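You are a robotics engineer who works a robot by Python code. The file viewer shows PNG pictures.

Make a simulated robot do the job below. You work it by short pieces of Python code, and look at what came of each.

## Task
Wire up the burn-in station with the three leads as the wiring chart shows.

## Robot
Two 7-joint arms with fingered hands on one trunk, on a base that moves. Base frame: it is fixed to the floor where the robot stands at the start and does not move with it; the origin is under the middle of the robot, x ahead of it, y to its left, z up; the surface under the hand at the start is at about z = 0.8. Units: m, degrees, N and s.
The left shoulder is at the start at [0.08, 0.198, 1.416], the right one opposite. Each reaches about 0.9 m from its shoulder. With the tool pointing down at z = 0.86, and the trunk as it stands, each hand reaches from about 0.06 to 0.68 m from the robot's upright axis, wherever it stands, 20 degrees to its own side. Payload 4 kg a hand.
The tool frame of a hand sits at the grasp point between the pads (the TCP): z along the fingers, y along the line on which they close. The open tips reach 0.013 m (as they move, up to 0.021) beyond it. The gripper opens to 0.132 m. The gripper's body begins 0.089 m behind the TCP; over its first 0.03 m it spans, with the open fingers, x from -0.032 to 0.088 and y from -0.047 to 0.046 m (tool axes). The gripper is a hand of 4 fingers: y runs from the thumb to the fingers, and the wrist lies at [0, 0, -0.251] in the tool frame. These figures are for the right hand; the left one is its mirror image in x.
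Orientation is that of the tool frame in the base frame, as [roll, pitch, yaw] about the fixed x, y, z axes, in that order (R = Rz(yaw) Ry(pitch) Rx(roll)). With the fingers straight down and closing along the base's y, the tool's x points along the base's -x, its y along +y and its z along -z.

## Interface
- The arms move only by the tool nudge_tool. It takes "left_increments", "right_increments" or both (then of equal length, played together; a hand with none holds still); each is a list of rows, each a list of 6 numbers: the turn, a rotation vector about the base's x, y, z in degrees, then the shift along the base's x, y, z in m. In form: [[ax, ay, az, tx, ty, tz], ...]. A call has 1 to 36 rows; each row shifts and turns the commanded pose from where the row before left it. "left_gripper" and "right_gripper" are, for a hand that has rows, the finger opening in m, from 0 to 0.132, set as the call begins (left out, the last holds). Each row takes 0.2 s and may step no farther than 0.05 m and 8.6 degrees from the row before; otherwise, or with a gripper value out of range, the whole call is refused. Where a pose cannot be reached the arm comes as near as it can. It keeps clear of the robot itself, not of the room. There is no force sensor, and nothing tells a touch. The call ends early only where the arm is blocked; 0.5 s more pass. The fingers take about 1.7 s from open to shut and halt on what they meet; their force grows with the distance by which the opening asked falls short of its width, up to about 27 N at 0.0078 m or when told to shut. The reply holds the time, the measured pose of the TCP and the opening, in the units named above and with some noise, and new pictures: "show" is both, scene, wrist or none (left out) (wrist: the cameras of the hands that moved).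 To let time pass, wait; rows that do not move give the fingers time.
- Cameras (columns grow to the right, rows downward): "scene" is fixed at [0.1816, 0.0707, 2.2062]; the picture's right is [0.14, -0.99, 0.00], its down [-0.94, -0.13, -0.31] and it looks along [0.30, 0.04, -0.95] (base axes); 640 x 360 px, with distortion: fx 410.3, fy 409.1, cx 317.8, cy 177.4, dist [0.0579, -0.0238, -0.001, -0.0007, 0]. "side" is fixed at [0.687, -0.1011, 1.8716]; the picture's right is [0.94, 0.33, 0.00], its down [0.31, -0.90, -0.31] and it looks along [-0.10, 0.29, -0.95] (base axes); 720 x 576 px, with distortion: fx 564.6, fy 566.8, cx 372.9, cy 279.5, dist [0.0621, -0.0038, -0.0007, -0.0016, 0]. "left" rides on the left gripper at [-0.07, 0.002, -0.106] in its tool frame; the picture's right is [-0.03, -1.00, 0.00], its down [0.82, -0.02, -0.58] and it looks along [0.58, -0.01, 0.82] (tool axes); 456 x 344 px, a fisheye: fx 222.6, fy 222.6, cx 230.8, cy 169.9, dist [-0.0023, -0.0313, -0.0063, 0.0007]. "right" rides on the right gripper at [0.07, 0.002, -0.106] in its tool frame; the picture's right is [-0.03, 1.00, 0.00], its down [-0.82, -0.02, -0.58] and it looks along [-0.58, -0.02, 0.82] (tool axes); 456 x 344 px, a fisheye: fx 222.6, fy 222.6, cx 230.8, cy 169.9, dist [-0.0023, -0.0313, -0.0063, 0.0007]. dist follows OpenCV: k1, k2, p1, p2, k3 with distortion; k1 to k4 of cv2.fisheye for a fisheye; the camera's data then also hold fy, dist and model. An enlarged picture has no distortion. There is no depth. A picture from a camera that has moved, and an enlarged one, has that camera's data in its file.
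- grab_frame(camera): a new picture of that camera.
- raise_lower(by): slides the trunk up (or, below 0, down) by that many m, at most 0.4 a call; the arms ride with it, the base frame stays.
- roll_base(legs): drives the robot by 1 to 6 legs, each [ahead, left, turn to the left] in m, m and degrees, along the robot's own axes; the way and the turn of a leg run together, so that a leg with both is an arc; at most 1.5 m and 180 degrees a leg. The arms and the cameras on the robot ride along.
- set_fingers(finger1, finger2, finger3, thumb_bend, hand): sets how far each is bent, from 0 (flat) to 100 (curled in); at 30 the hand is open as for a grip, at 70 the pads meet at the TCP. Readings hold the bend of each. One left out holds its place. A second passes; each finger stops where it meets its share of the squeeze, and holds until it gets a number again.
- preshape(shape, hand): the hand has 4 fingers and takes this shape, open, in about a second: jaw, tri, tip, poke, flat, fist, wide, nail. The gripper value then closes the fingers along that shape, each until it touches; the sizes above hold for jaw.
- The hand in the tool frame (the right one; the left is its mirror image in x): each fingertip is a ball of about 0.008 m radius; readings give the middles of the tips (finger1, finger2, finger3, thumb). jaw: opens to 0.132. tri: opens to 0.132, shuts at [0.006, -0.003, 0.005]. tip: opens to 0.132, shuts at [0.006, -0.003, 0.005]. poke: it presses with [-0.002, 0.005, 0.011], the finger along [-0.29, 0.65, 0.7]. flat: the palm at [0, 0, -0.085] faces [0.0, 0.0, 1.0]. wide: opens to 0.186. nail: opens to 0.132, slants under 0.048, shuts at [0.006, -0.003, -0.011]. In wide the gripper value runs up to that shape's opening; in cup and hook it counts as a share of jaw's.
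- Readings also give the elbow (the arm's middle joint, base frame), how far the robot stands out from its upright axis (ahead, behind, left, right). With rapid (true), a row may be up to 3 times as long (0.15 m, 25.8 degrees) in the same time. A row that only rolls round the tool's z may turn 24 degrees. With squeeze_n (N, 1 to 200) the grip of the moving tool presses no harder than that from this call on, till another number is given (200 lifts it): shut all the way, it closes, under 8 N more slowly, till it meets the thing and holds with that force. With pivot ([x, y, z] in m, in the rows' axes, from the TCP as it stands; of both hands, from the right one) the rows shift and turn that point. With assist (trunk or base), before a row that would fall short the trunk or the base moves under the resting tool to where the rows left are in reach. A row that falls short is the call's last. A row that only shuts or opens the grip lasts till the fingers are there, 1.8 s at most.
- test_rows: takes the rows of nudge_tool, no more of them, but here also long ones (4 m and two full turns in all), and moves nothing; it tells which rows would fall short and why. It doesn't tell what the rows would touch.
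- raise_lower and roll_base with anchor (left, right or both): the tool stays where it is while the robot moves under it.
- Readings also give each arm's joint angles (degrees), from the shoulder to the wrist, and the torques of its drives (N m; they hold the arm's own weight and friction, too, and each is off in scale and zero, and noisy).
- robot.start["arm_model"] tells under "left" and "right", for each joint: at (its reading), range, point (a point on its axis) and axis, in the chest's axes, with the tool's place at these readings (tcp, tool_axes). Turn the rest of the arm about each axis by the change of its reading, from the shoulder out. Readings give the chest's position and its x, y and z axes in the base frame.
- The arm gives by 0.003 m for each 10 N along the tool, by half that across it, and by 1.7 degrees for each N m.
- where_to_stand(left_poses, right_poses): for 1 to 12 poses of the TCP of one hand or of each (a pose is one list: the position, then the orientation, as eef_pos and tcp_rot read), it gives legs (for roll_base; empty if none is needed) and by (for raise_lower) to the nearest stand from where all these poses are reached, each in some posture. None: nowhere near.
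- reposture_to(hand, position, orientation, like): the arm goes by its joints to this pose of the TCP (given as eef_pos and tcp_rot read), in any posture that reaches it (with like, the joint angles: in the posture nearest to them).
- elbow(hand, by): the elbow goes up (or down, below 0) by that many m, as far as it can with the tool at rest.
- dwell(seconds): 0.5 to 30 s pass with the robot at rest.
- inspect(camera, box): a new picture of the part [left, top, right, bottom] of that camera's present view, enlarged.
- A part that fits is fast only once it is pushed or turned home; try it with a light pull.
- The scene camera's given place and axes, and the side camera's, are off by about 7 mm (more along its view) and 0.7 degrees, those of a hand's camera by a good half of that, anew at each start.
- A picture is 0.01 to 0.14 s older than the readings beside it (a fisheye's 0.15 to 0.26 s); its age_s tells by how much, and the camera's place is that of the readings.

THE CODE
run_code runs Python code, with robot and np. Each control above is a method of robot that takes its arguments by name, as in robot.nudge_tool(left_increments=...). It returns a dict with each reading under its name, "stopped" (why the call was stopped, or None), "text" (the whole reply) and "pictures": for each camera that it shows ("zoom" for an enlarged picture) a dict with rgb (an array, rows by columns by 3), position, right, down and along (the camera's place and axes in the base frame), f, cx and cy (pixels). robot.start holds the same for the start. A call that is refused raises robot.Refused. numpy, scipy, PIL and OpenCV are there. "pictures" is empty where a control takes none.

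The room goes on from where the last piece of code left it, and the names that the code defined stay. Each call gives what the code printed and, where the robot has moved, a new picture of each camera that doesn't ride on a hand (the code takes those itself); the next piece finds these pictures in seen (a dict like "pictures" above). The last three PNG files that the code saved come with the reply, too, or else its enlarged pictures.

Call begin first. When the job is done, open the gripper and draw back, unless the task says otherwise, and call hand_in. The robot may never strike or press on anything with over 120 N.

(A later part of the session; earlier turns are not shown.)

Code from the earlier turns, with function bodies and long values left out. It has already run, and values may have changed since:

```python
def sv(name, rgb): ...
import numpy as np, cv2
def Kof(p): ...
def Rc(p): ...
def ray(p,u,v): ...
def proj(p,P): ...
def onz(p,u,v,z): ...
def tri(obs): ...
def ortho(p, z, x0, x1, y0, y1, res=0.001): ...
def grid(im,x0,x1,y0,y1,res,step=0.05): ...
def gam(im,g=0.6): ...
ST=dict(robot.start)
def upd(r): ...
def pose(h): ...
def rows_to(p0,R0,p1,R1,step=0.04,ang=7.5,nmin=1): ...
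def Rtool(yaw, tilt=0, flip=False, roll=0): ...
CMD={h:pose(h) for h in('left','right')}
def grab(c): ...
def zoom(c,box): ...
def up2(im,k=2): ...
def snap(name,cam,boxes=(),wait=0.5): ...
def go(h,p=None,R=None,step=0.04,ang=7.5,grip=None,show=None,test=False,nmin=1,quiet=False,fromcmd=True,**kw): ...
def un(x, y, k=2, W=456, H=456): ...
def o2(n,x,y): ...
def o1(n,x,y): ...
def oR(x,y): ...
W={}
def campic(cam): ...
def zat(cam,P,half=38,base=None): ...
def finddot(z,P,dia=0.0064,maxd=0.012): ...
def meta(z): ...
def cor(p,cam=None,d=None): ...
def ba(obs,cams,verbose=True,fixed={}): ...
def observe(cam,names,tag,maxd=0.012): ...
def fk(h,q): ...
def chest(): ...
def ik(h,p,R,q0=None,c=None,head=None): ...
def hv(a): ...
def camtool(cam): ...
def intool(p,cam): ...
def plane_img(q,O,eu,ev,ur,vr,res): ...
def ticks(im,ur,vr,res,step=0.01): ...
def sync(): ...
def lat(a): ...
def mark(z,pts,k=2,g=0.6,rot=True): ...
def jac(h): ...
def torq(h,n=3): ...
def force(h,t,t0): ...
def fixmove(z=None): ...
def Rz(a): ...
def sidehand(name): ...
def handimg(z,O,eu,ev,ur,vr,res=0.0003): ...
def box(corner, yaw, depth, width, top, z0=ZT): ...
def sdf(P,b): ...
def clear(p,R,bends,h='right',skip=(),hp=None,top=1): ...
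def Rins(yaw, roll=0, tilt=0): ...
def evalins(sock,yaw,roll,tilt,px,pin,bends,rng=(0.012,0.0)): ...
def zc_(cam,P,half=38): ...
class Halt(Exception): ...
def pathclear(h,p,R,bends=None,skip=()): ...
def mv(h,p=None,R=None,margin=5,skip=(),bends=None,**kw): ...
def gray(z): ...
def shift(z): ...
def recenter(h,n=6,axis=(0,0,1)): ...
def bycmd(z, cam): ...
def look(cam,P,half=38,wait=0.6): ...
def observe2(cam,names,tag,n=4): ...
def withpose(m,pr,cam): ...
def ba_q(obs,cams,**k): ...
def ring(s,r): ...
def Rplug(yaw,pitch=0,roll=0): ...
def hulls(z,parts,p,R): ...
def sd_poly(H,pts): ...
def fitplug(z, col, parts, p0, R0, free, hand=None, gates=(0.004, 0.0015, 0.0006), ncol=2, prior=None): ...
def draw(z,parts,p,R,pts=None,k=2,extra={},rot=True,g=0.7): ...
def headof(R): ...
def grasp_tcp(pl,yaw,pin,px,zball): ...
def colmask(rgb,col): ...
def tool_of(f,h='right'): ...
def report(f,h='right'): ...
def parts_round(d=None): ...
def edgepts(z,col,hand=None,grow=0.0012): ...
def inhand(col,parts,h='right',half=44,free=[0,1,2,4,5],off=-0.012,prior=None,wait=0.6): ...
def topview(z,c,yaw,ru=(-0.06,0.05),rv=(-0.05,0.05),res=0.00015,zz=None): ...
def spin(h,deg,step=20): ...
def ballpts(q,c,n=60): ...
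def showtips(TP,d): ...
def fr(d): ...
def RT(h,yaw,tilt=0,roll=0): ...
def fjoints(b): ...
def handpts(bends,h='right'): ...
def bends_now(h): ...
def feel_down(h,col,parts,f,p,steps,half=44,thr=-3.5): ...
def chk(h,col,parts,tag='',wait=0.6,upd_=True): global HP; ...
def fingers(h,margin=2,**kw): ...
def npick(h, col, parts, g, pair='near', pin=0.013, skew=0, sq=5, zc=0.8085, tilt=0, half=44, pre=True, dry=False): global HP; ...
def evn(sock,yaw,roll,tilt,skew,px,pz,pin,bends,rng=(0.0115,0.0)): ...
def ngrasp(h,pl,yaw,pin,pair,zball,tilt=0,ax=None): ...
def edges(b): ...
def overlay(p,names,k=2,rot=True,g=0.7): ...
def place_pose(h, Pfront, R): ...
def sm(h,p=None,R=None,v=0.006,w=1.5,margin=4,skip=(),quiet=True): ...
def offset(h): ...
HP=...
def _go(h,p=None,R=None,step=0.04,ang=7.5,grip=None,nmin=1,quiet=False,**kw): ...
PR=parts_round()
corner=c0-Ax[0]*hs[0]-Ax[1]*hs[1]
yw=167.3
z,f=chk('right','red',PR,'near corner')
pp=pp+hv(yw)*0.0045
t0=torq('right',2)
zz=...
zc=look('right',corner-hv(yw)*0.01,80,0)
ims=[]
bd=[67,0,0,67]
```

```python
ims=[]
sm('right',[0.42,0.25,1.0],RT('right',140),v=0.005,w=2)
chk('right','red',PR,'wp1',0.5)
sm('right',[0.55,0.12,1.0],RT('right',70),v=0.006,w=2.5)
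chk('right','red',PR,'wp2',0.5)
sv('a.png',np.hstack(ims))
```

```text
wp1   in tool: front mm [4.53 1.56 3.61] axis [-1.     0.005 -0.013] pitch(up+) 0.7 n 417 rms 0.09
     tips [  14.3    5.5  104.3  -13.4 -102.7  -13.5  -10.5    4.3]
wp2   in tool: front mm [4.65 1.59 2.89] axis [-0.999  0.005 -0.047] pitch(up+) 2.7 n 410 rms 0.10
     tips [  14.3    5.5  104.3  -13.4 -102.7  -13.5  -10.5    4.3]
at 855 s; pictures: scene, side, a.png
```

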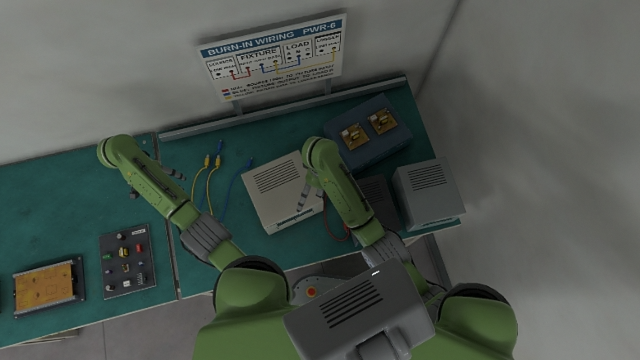

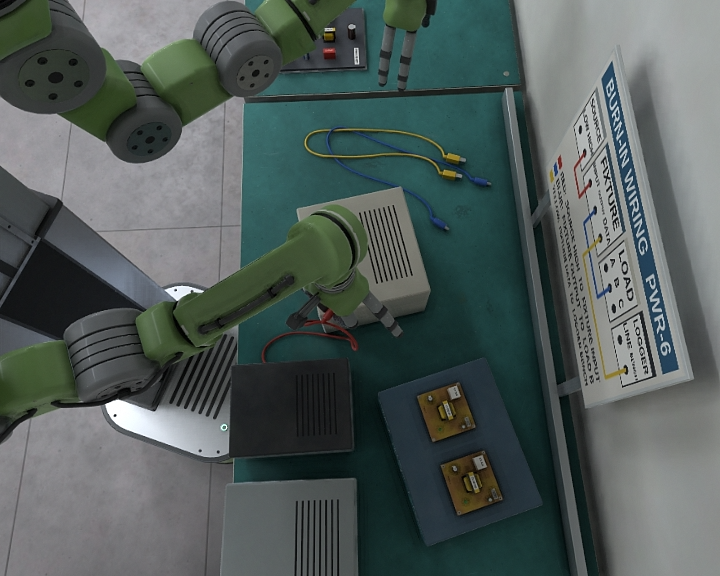

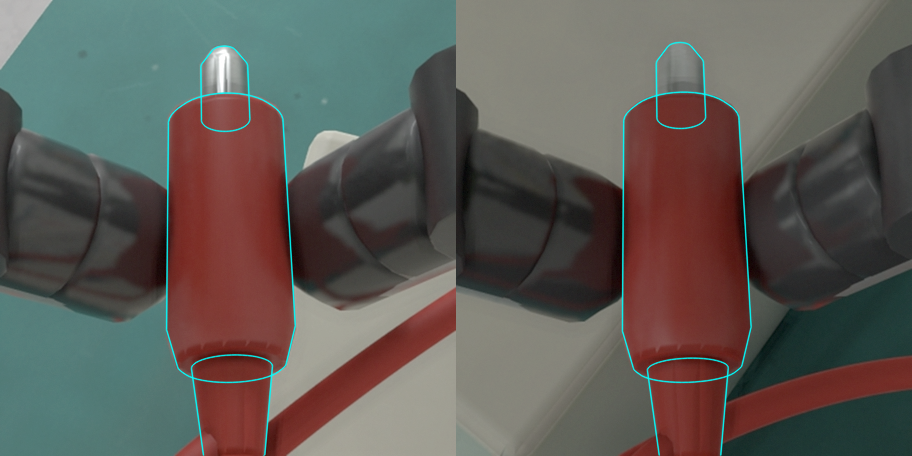

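```python
YI=36.8; RI=Rins(YI,-23)
def ins_pose(S,yaw,R,gap,dl=0,dz=0):  # gap: body front to face
    return np.array(S)-hv(yaw)*gap+lat(yaw)*dl+[0,0,dz]-R@HP[0]
bd=bends_now('right'); hp=handpts(bd)
for gap in [0.0115,0.013]:
  for dl_rate in [0,-0.2,-0.42]:
    print(gap,dl_rate,[clear(ins_pose(W['INPUT'],YI,RI,gap,dl_rate*dz,dz),RI,bd,hp=hp) for dz in [0,0.005,0.01,0.02,0.04,0.06,0.09]])
pA=ins_pose(W['INPUT'],YI,RI,0.013,-0.02,0.11); pB=ins_pose(W['INPUT'],YI,RI,0.0115)
print(pA,pB,pathclear('right',pA,RI))
print(robot.test_rows(right_increments=rows_to(*CMD['right'],pA,RI,0.04,7.5,1)+rows_to(pA,RI,pB,RI,0.04,7.5,1))['text'][:400])
print(ik('right',pB,RI))
```

```text
0.0115 0 [(3.1, 'log', 'palm'), (6.1, 'log', 'f1.0'), (6.3, 'log', 'f1.0'), (6.7, 'log', 'f1.0'), (7.5, 'log', 'f1.0'), (12.7, 'log', 'f1.1'), (26.3, 'log', 'f1.2')]
0.0115 -0.2 [(3.1, 'log', 'palm'), (5.8, 'log', 'f1.0'), (5.8, 'log', 'f1.0'), (5.7, 'log', 'f1.0'), (5.5, 'log', 'f1.0'), (9.7, 'log', 'f1.1'), (22.6, 'log', 'f1.2')]
0.0115 -0.42 [(3.1, 'log', 'palm'), (5.5, 'log', 'f1.0'), (5.3, 'log', 'f1.0'), (4.5, 'log', 'f1.0'), (3.3, 'log', 'f1.0'), (6.5, 'log', 'f1.1'), (18.9, 'log', 'f1.2')]
0.013 0 [(3.1, 'log', 'palm'), (4.6, 'log', 'f1.0'), (4.9, 'log', 'f1.0'), (5.2, 'log', 'f1.0'), (6.1, 'log', 'f1.0'), (11.3, 'log', 'f1.1'), (25.1, 'log', 'f1.2')]
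0.013 -0.2 [(3.1, 'log', 'palm'), (4.3, 'log', 'f1.0'), (4.4, 'log', 'f1.0'), (4.2, 'log', 'f1.0'), (4.1, 'log', 'f1.0'), (8.3, 'log', 'f1.1'), (21.5, 'log', 'f1.2')]
0.013 -0.42 [(3.1, 'log', 'palm'), (4.1, 'log', 'f1.0'), (3.8, 'log', 'f1.0'), (3.1, 'log', 'f1.0'), (1.8, 'log', 'f1.0'), (5.1, 'log', 'f1.1'), (17.9, 'log', 'f1.2')]
[ 0.6559 -0.0059  0.9588] [ 0.6691 -0.021   0.8488] (19.0, 'load', 'f2.2')
every row is in reach
right fingertips at the last pose, as now bent (base frame): [[0.649, -0.023, 0.838], [0.624, 0.071, 0.821], [0.738, -0.082, 0.901], [0.662, -0.041, 0.849]]
(array([-31.,  13.,  33.,  46., 122., 109.,  49.]), np.float64(0.0), np.float64(0.0))
at 855 s; pictures: scene, side
```

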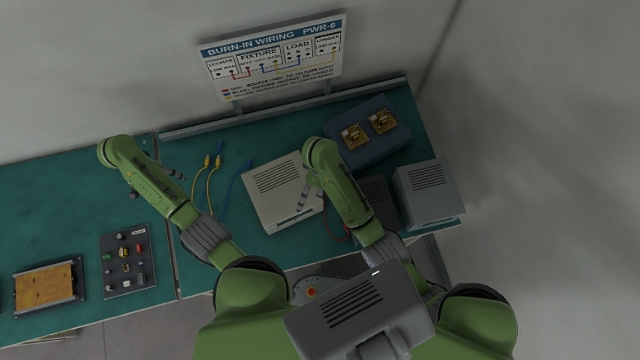

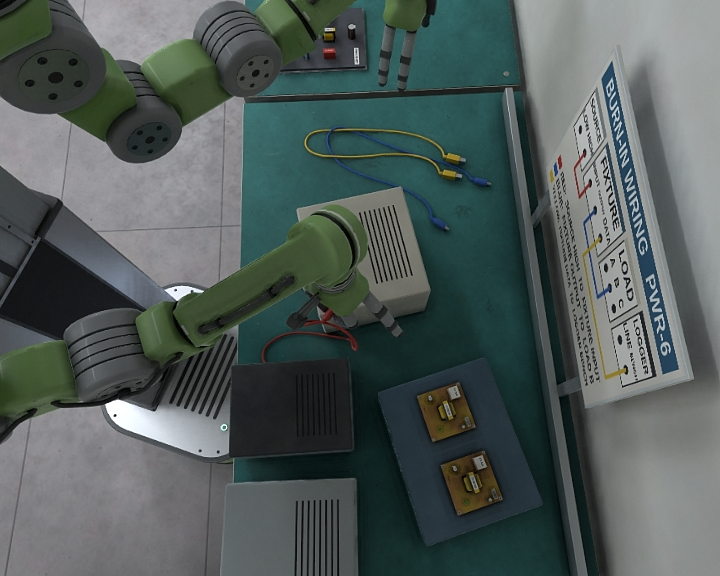

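```python
ims=[]
sm('right',ins_pose(W['INPUT'],YI,RI,0.013,0,0.10),RI,v=0.006,w=2)
chk('right','red',PR,'above',0.5)
c=grab('right'); sv('b.png',overlay(bycmd(c,'right'),['fix','log']))
sv('a.png',np.hstack(ims))
```

```text
above   in tool: front mm [4.93 1.52 1.84] axis [-0.997 -0.002 -0.075] pitch(up+) 4.3 n 439 rms 0.09
     tips [  12.7    6.1  104.3  -13.4 -102.7  -13.5  -10.5    4.3]
at 865 s; pictures: scene, side, b.png, a.png
```

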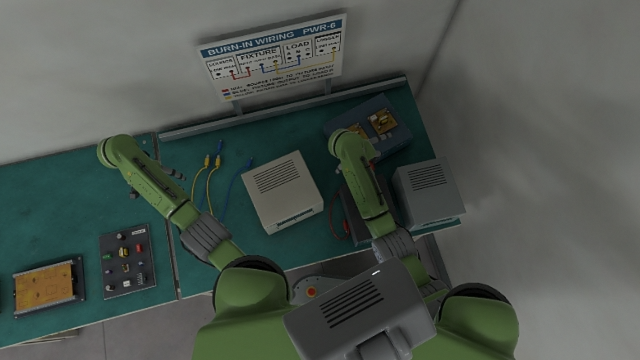

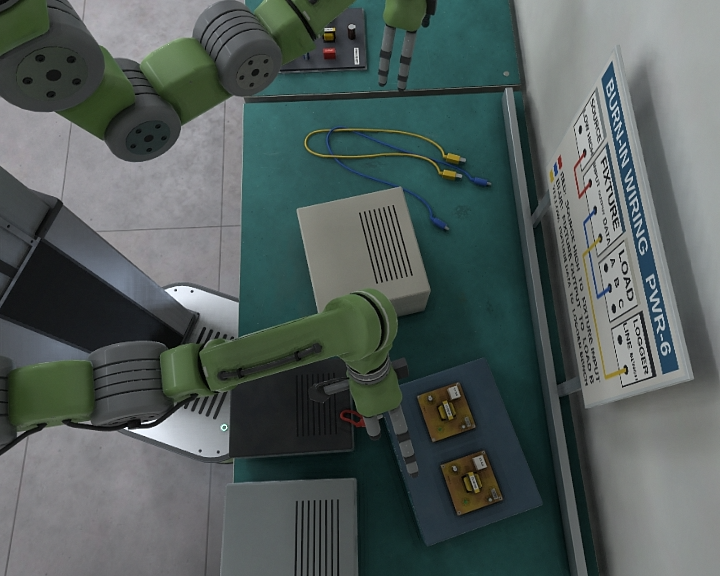

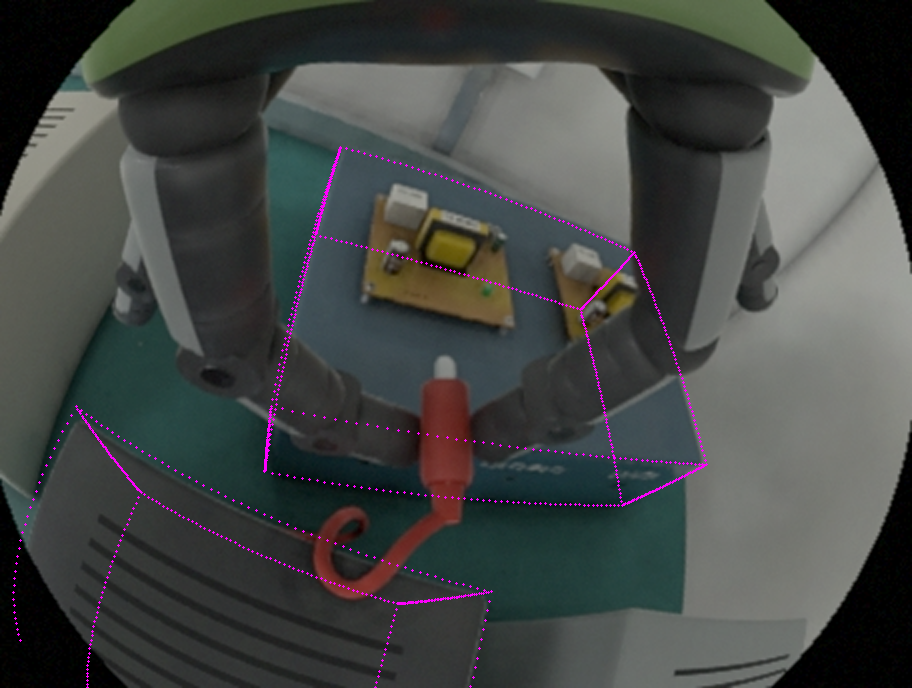

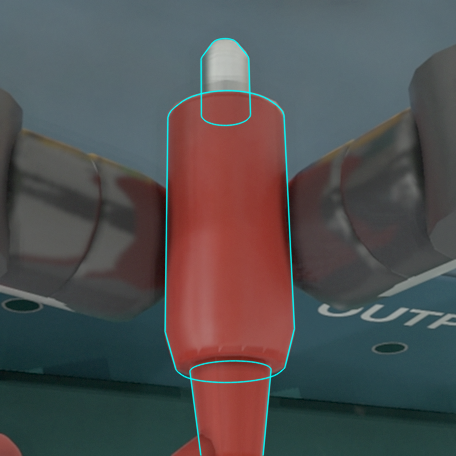

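```python
ims=[]
sm('right',ins_pose(W['INPUT'],YI,RI,0.013,0,0.045),RI,v=0.005,margin=3)
chk('right','red',PR,'dz45',0.5); t0=torq('right',1)
sm('right',ins_pose(W['INPUT'],YI,RI,0.013,0,0.018),RI,v=0.004,margin=3)
print(np.round(force('right',torq('right',1),t0),1))
z,f=chk('right','red',PR,'dz18',0.2)
c=grab('right'); sv('b.png',overlay(bycmd(c,'right'),['fix','log']))
zz=look('right',W['INPUT'],44,0); ims.append(draw(zz,PR,f['p'],f['R'],None,k=1,extra={'s':W['INPUT']}))
sv('a.png',np.hstack(ims))
```

```text
dz45   in tool: front mm [ 0.86 -0.13 -0.07] axis [-0.866 -0.1    0.491] pitch(up+) -29.4 n 354 rms 0.11
     tips [   9.     3.5  105.5  -14.2 -105.9  -16.3   -7.9    2.7]
Traceback (most recent call last):
  File "code108", line 4, in <module>
    sm('right',ins_pose(W['INPUT'],YI,RI,0.013,0,0.018),RI,v=0.004,margin=3)
    ~~^^^^^^^^^^^^^^^^^^^^^^^^^^^^^^^^^^^^^^^^^^^^^^^^^^^^^^^^^^^^^^^^^^^^^^
  File "code79", line 5, in sm
    if c[0]<margin: raise Halt('clearance %s'%(c,))
                    ^^^^^^^^^^^^^^^^^^^^^^^^^^^^^^^
Halt: clearance (1.4, 'log', 'f1.0')
at 870 s; pictures: scene, side, 1387_zoom.png
```

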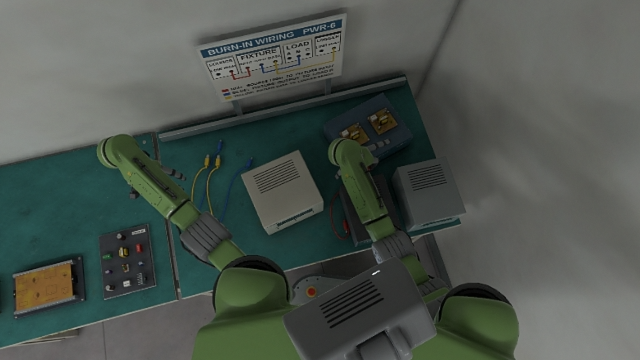

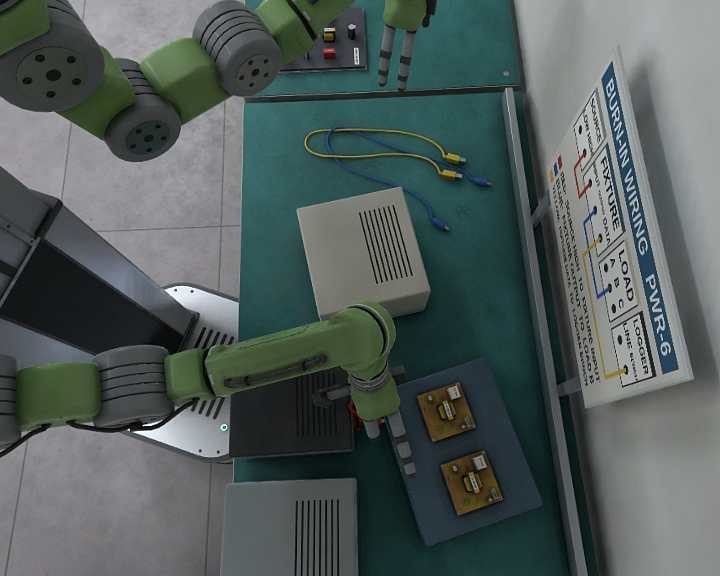

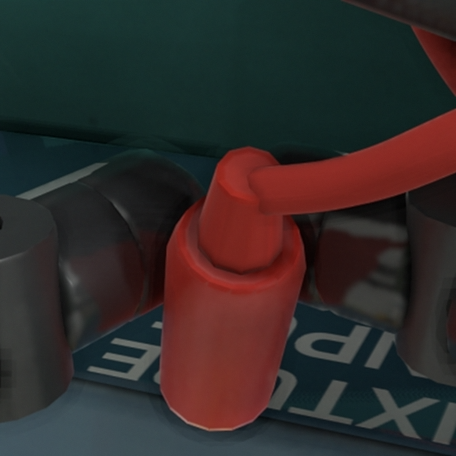

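```python
c=grab('right'); sv('b.png',up2(gam(c['rgb'],0.6),2)[::-1,::-1])
s=zoom('side',[260,330,440,480]); sv('a.png',gam(s['rgb'],0.6))
s=zoom('scene',[300,130,420,260]); sv('c.png',gam(s['rgb'],0.6))
```

```text
at 870 s; pictures: b.png, a.png, c.png
```

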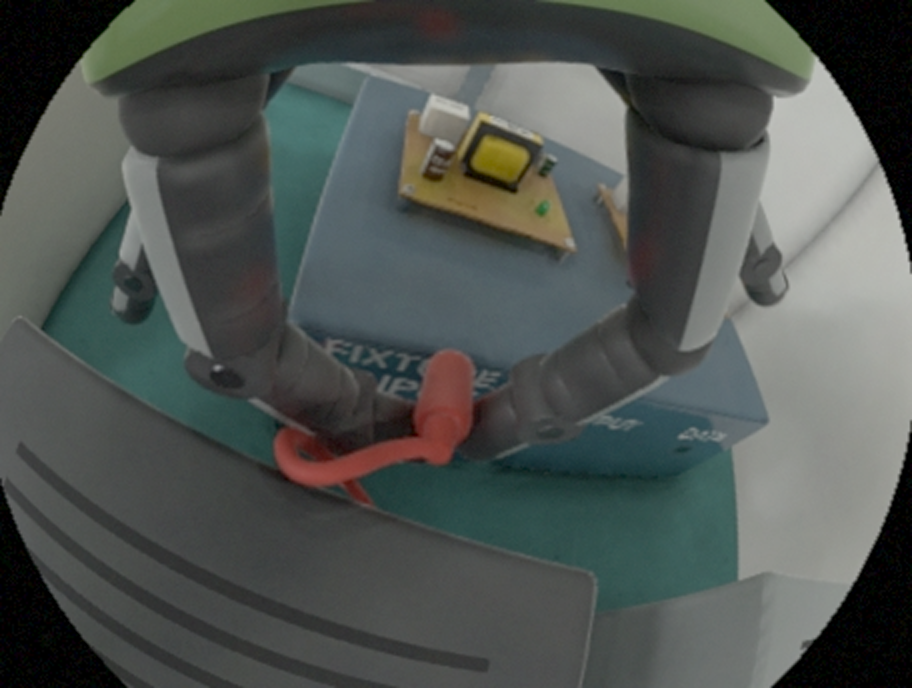

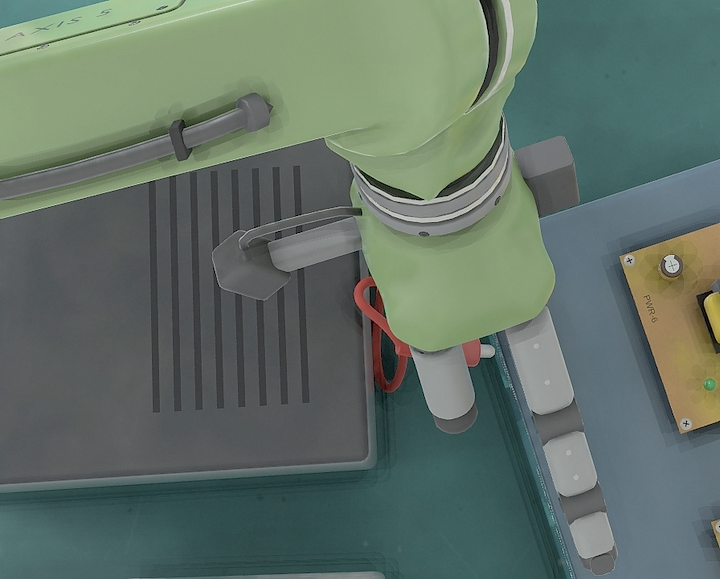

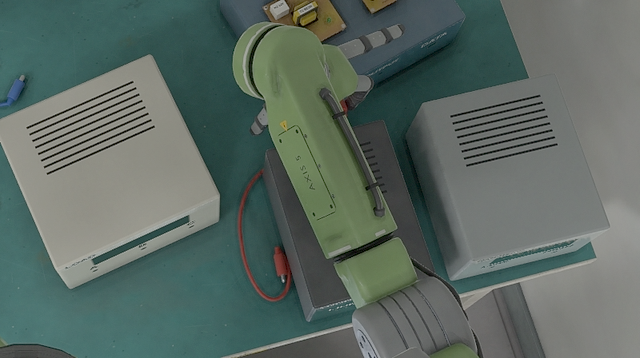

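```python
ims=[]
def snap(k=1,g=0.6,cam='right'):
    c=grab(cam); return up2(gam(c['rgb'],g),k)[::-1,::-1]
p,R=CMD['right']
for dz in [0.015,0.03,0.045]:
    sm('right',p+[0,0,dz],R,v=0.003,margin=2); upd(robot.dwell(seconds=0.5)); ims.append(snap())
sv('a.png',up2(np.hstack(ims),1.4))
```

```text
at 879 s; pictures: scene, side, a.png
```

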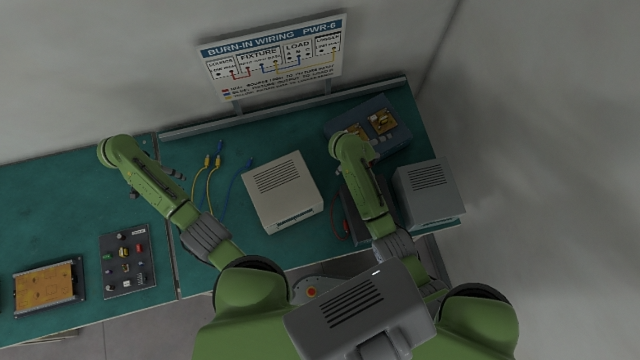

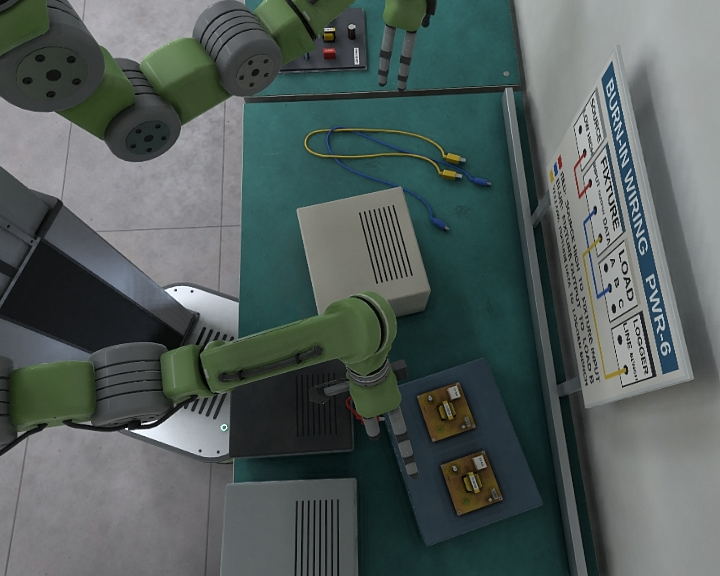

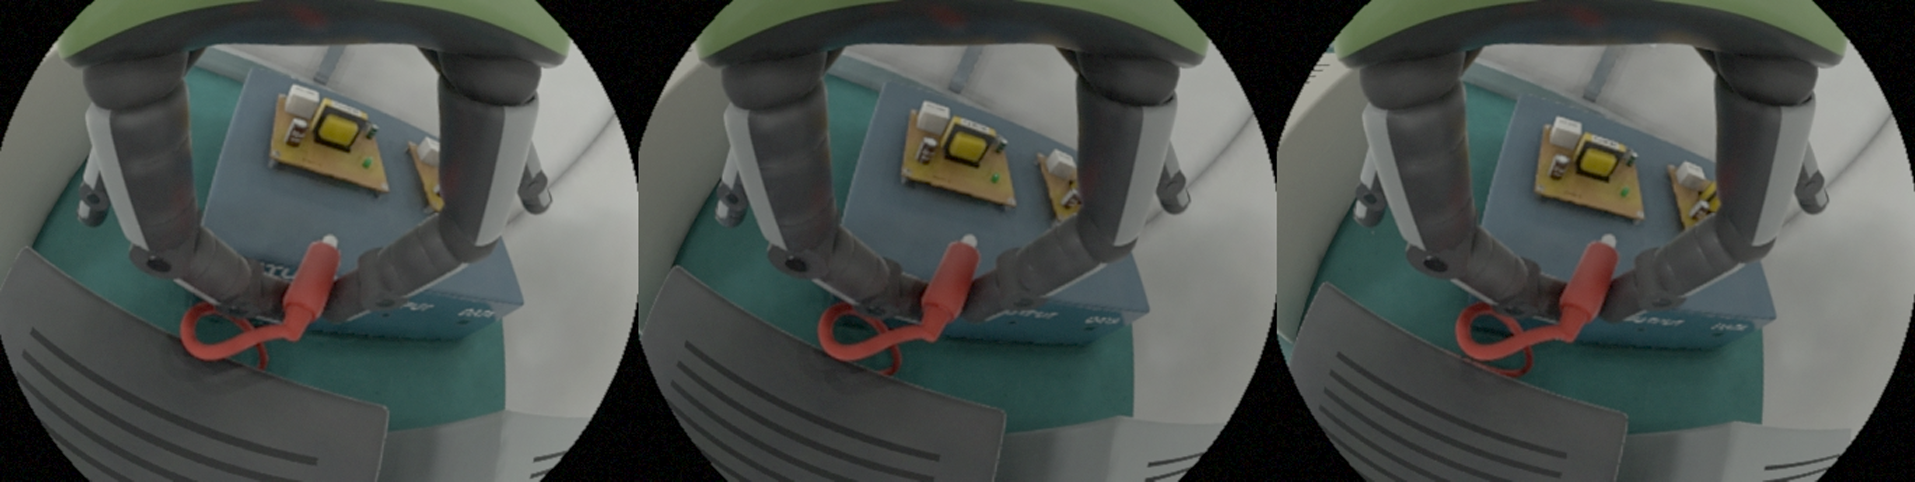

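```python
sp=robot.start['pictures']; print(sp.keys())
sv('a.png',up2(gam(sp['side']['rgb'],0.7)[90:480,220:520],3))
sv('b.png',up2(gam(sp['right']['rgb'],0.7),2))
```

```text
dict_keys(['scene', 'right', 'left', 'side'])
at 879 s; pictures: a.png, b.png
```

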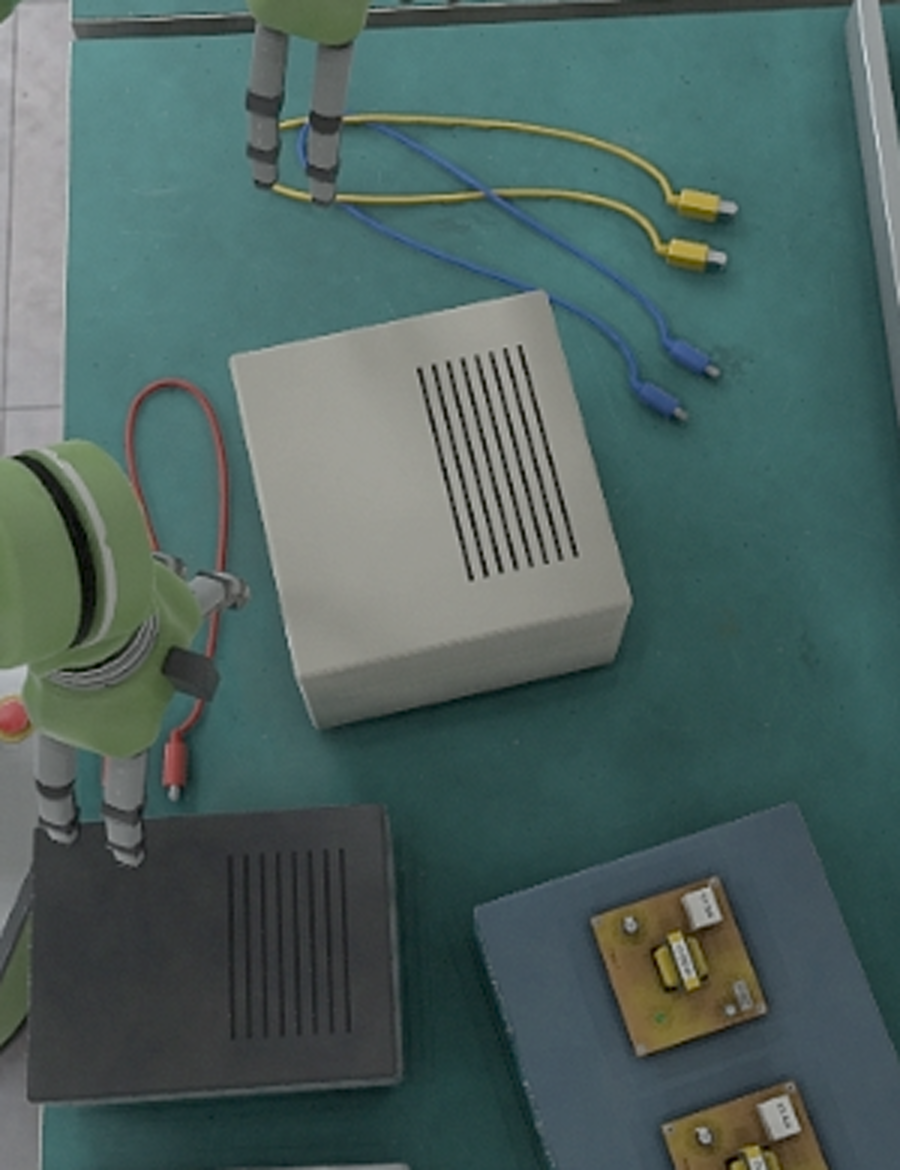

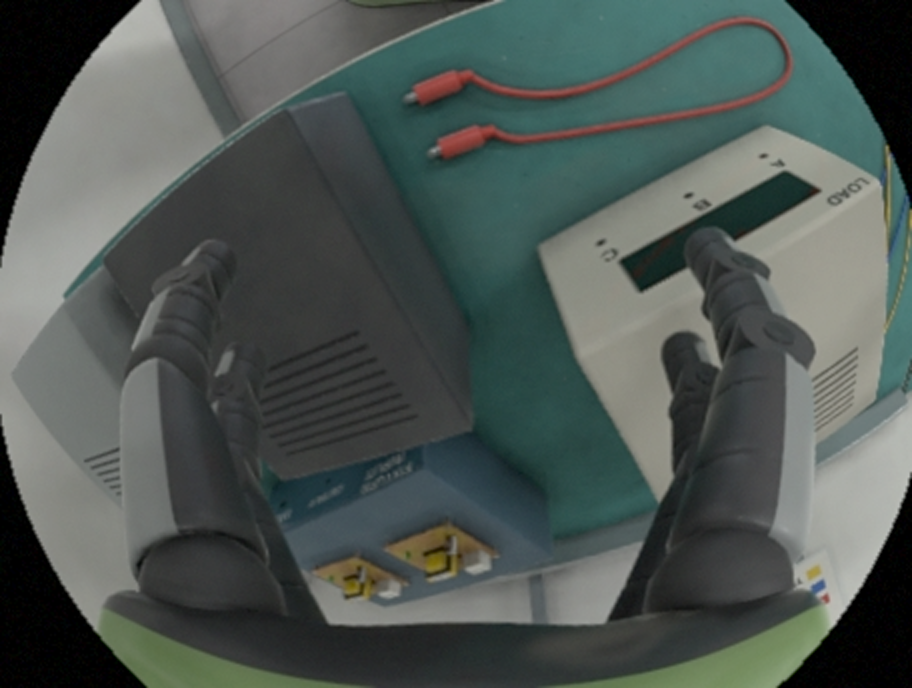

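```python
ims=[]
p,R=CMD['right']; P=p+R@[0.018,0,0]
def at_pinch(P,R,x=0.018,z=0.0): return np.array(P)-R@[x,0,z]
R1=RT('right',25); P1=np.array([0.625,-0.025,0.945])
sm('right',at_pinch(P1,R1),R1,v=0.003,w=1.2); upd(robot.dwell(seconds=0.5)); ims.append(snap())
R1=RT('right',-10); P1=np.array([0.57,-0.04,0.94])
sm('right',at_pinch(P1,R1),R1,v=0.003,w=1.5); upd(robot.dwell(seconds=0.5)); ims.append(snap())
sv('a.png',up2(np.hstack(ims),1.6)); print(ST['right_joint angles'],ST["right joints allow a turn about the tool's z of"])
```

```text
[-21.3, -4.0, 47.6, 71.3, 116.1, 152.5, 57.7] [120.0, -250.0]
at 892 s; pictures: scene, side, a.png
```

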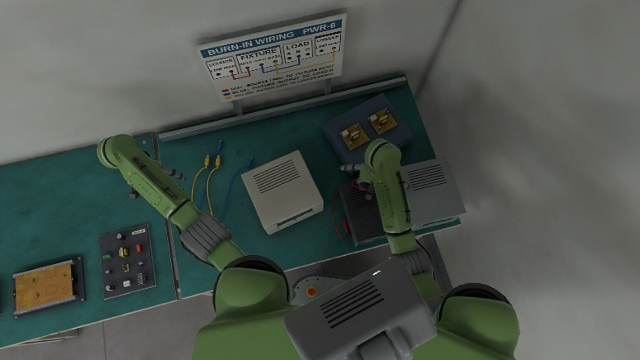

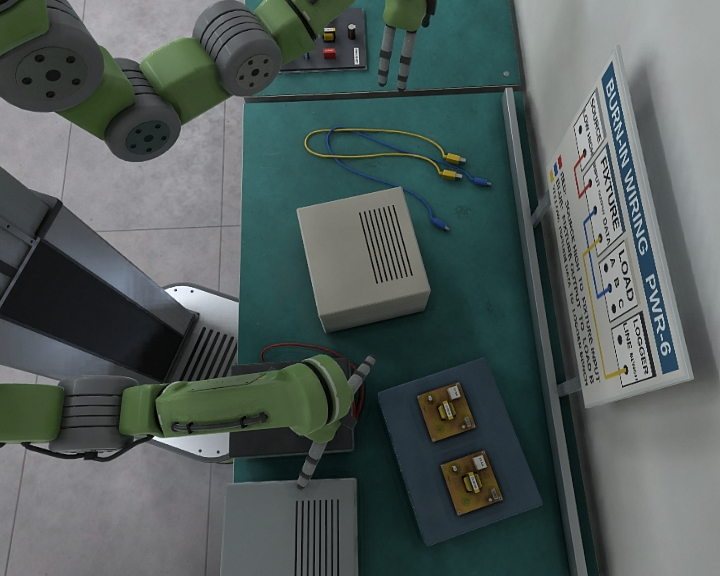

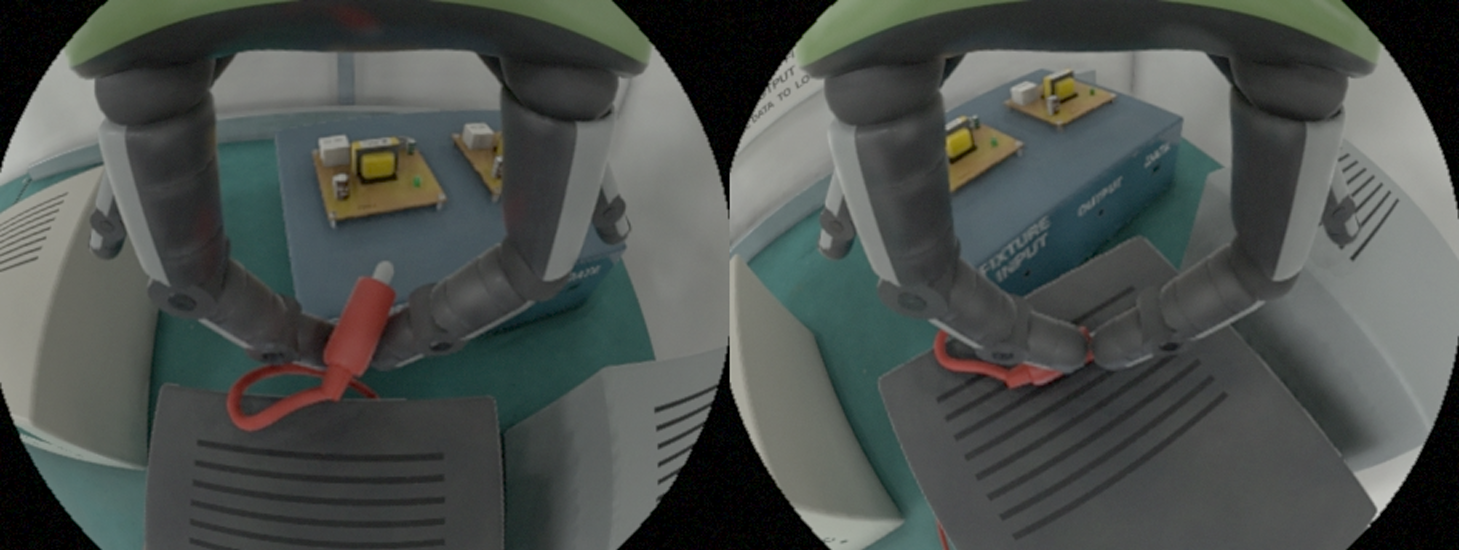

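```python
p,R=CMD['right']
mv('right',p+[0,0,0.04],R,quiet=True)
upd(robot.nudge_tool(right_increments=[[0]*6],right_gripper=0.09)); print(ST['right_bend'])
mv('right',[0.58,-0.02,0.975],RT('right',-60),quiet=True)
z=look('right',[0.59,-0.025,0.915],130)
sv('a.png',topview(z,[0.59,-0.025],0,ru=(-0.08,0.08),rv=(-0.08,0.08),res=0.0002,zz=0.9155))
```

```text
[43.0, 43.0, 43.0, 45.0]
at 897 s; pictures: scene, side, a.png
```

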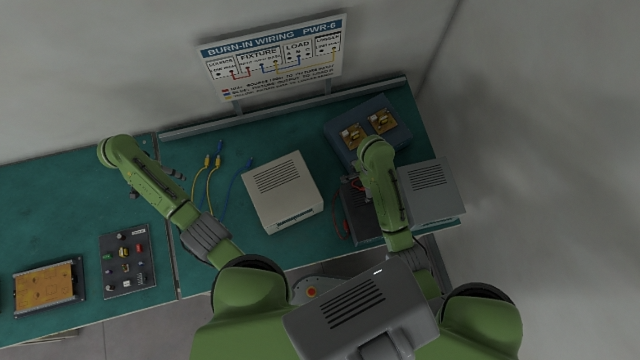

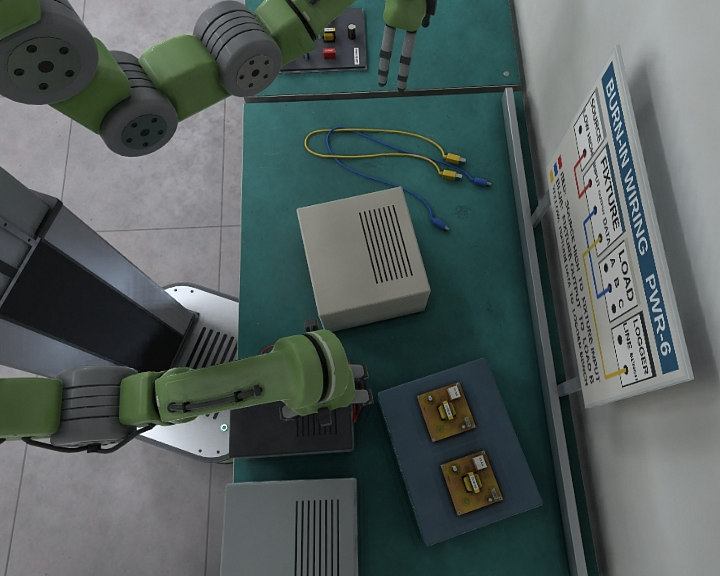

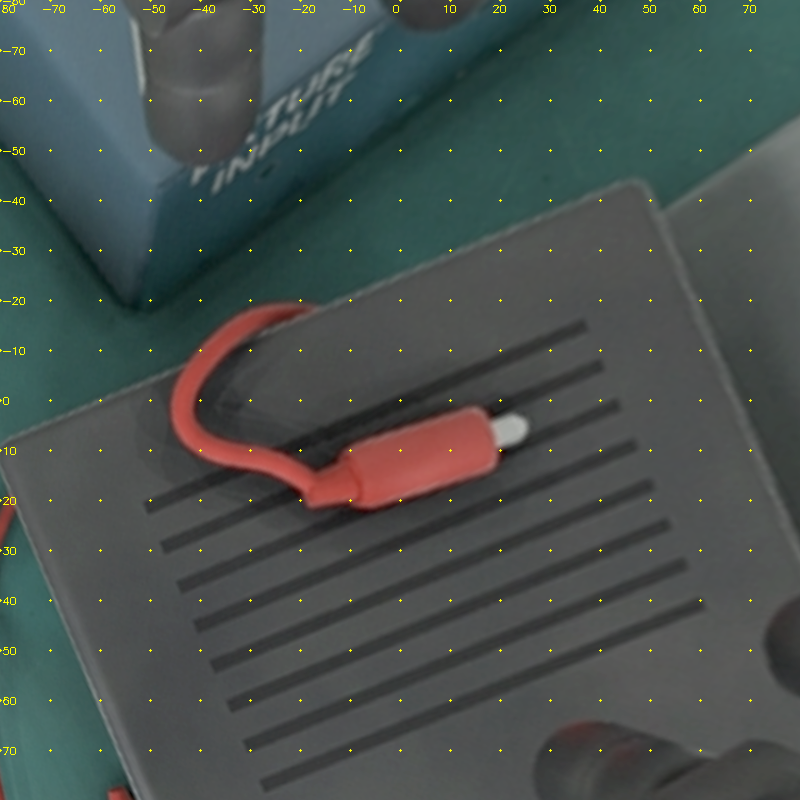

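```python
ims=[]
z=look('right',[0.579,-0.03,0.9155],44,0)
g=fitplug(z,'red',PR,np.array([0.5825,-0.0435,0.9155]),Rplug(-72),[0,1,5],hand='right'); print(g['p'],headof(g['R']),g['n'],g['rms'])
ywp=headof(g['R'])[0]
p,R=CMD['right']; mv('right',[0.58,-0.04,0.975],RT('right',20),quiet=True,ang=8); 
p,R=ngrasp('right',g['p'],ywp+180,0.013,'far',0.9172,0,ax=hv(ywp))
mv('right',p+[0,0,0.045],R,quiet=True,grip=0.024); print(ST['right_joint angles'])
recenter('right',4)
z,fa=npick('right','red',PR,g,pair='far',pin=0.013,skew=180,zc=0.9172,dry=True)
sv('a.png',draw(z,PR,fa['p'],fa['R'],fa['pts']))
```

```text
[ 0.5826 -0.0411  0.9155] (np.float64(-72.56123868896285), np.float64(0.0)) 400 0.0946755621957844
[-21.2, -15.7, 76.4, 46.8, 127.2, 138.2, -48.9]
recenter [-0.   0.9  1.9] [-0.39  0.58 -0.24] sd [0.4 0.3 0.6]
  in tool: front mm [-5.61  0.58 26.7 ] axis [1.    0.002 0.   ] pitch(up+) -0.0 n 404 rms 0.14
  in tool: front mm [-4.57 -0.12 12.7 ] axis [1.    0.002 0.   ] pitch(up+) -0.0 n 424 rms 0.13
1.5 [ 0.7 -0.1 -2.1] meas z 0.925 plug in tool [-4.91 -0.28  7.62] tips z [0.005  0.0049 0.0049 0.0048]
at 910 s; pictures: scene, side, a.png
```

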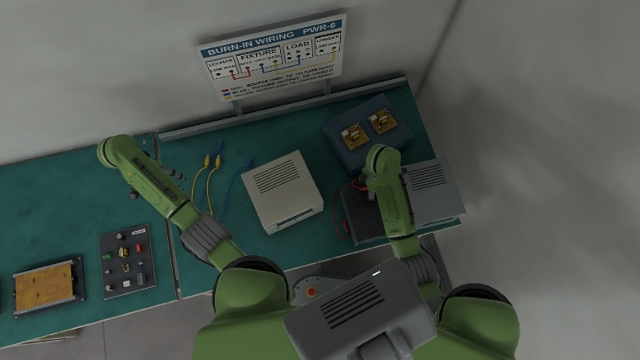

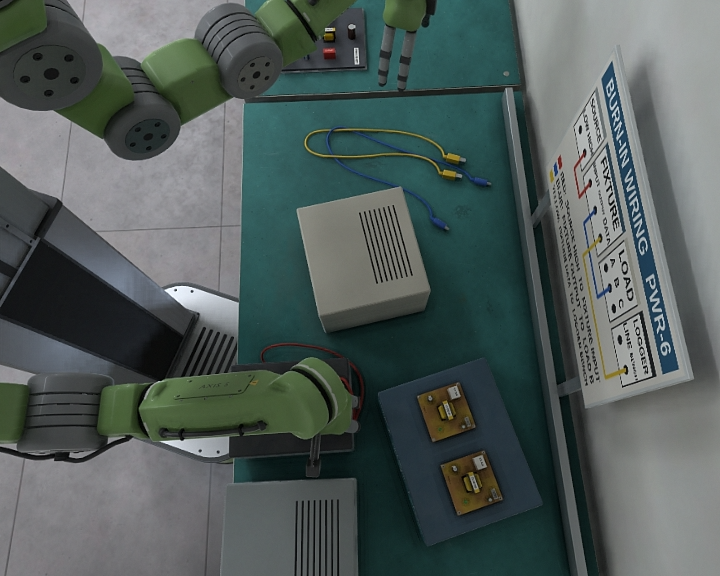

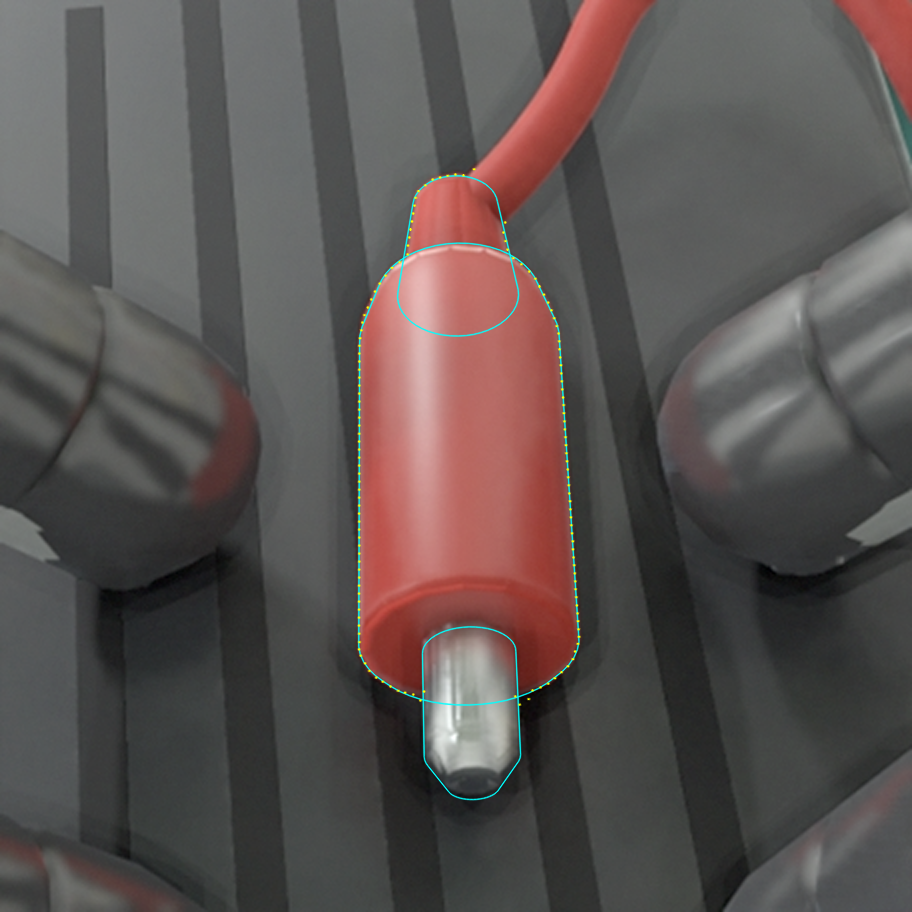

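```python
ims=[]
upd(robot.nudge_tool(right_increments=[[0]*6],right_gripper=0.0,squeeze_n=6))
chk('right','red',PR,'shut',0.8)
p,R=CMD['right']; P=p+R@[-0.018,0,0]
sm('right',p+[0,0,0.03],R,v=0.003,margin=-3); chk('right','red',PR,'lift',0.4)
R1=RT('right',50); sm('right',at_pinch([0.615,0.02,0.975],R1,-0.018),R1,v=0.004,w=2.5); chk('right','red',PR,'t1',0.4)
sv('a.png',np.hstack(ims)); sv('b.png',snap(2))
```

```text
shut   in tool: front mm [-2.92  0.71  7.43] axis [0.997 0.025 0.071] pitch(up+) -4.1 n 307 rms 0.21
     tips [  7.1   5.6  12.    5.5 -11.3   4.7  -5.2   4.3]
lift Traceback (most recent call last):
  File "code115", line 5, in <module>
    sm('right',p+[0,0,0.03],R,v=0.003,margin=-3); chk('right','red',PR,'lift',0.4)
                                                  ~~~^^^^^^^^^^^^^^^^^^^^^^^^^^^^^
  File "code66", line 6, in chk
    print(tag,end=' '); z,f=inhand(col,parts,h,wait=wait); print('     tips',np.array(ST[h+'_fingertips'])[:,1:].ravel()*1000)
                            ~~~~~~^^^^^^^^^^^^^^^^^^^^^^^
  File "code41", line 31, in inhand
    p_,R_=CMD[h]; P=p_+R_@HP[0]; RR=R_@HP[1]; z=look(h,P+RR[:,0]*off,half,wait)
                                                ~~~~^^^^^^^^^^^^^^^^^^^^^^^^^^^
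  File "code32", line 14, in look
    if wait: upd(robot.dwell(seconds=wait))
                 ~~~~~~~~~~~^^^^^^^^^^^^^^
Refused: 0.4 is not a number from 0.5 to 30
at 916 s; pictures: scene, side, 1438_zoom.png
```

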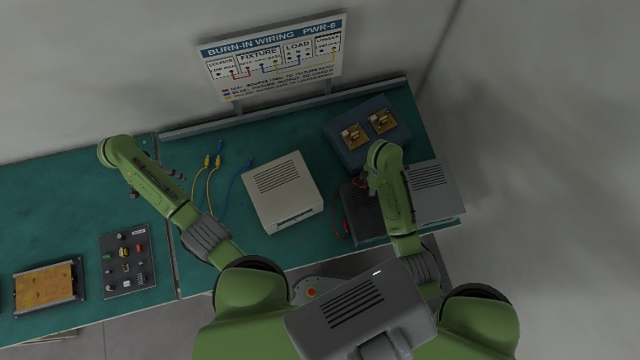

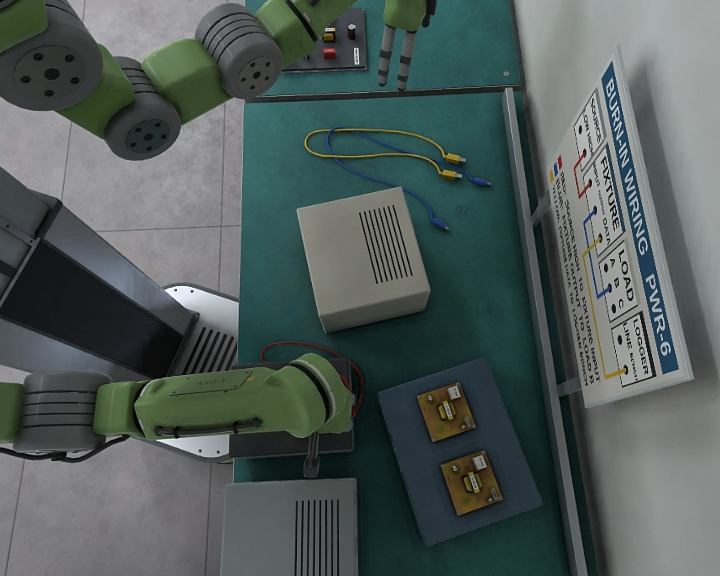

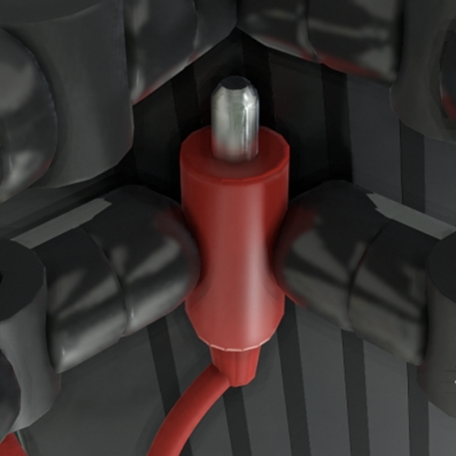

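```python
ims=[]
chk('right','red',PR,'lift',0.5)
R1=RT('right',40); sm('right',at_pinch([0.615,0.03,0.975],R1,-0.018),R1,v=0.004,w=2.5); chk('right','red',PR,'t1',0.5); s1=snap()
if HP[0][2]<0.0105:
    R1=RT('right',-45); sm('right',at_pinch([0.64,0.09,0.96],R1,-0.018),R1,v=0.004,w=2.5); chk('right','red',PR,'t2',0.5)
sv('a.png',np.hstack(ims)); sv('b.png',up2(np.hstack([s1,snap()]),1.6)); print(ST["right joints allow a turn about the tool's z of"])
```

```text
lift   in tool: front mm [-5.43  0.63  8.29] axis [ 1.     0.017 -0.003] pitch(up+) 0.2 n 305 rms 0.16
     tips [  7.1   5.6  12.    5.5 -11.3   4.7  -5.2   4.3]
t1   in tool: front mm [-5.44  0.65  8.28] axis [ 1.     0.012 -0.005] pitch(up+) 0.3 n 300 rms 0.14
     tips [  7.1   5.6  12.    5.5 -11.3   4.7  -5.2   4.3]
t2   in tool: front mm [-5.3   0.63  8.36] axis [ 1.     0.008 -0.002] pitch(up+) 0.1 n 301 rms 0.15
     tips [  7.1   5.6  12.    5.5 -11.3   4.7  -5.2   4.3]
[60.0, -300.0]
at 935 s; pictures: scene, side, a.png, b.png
```

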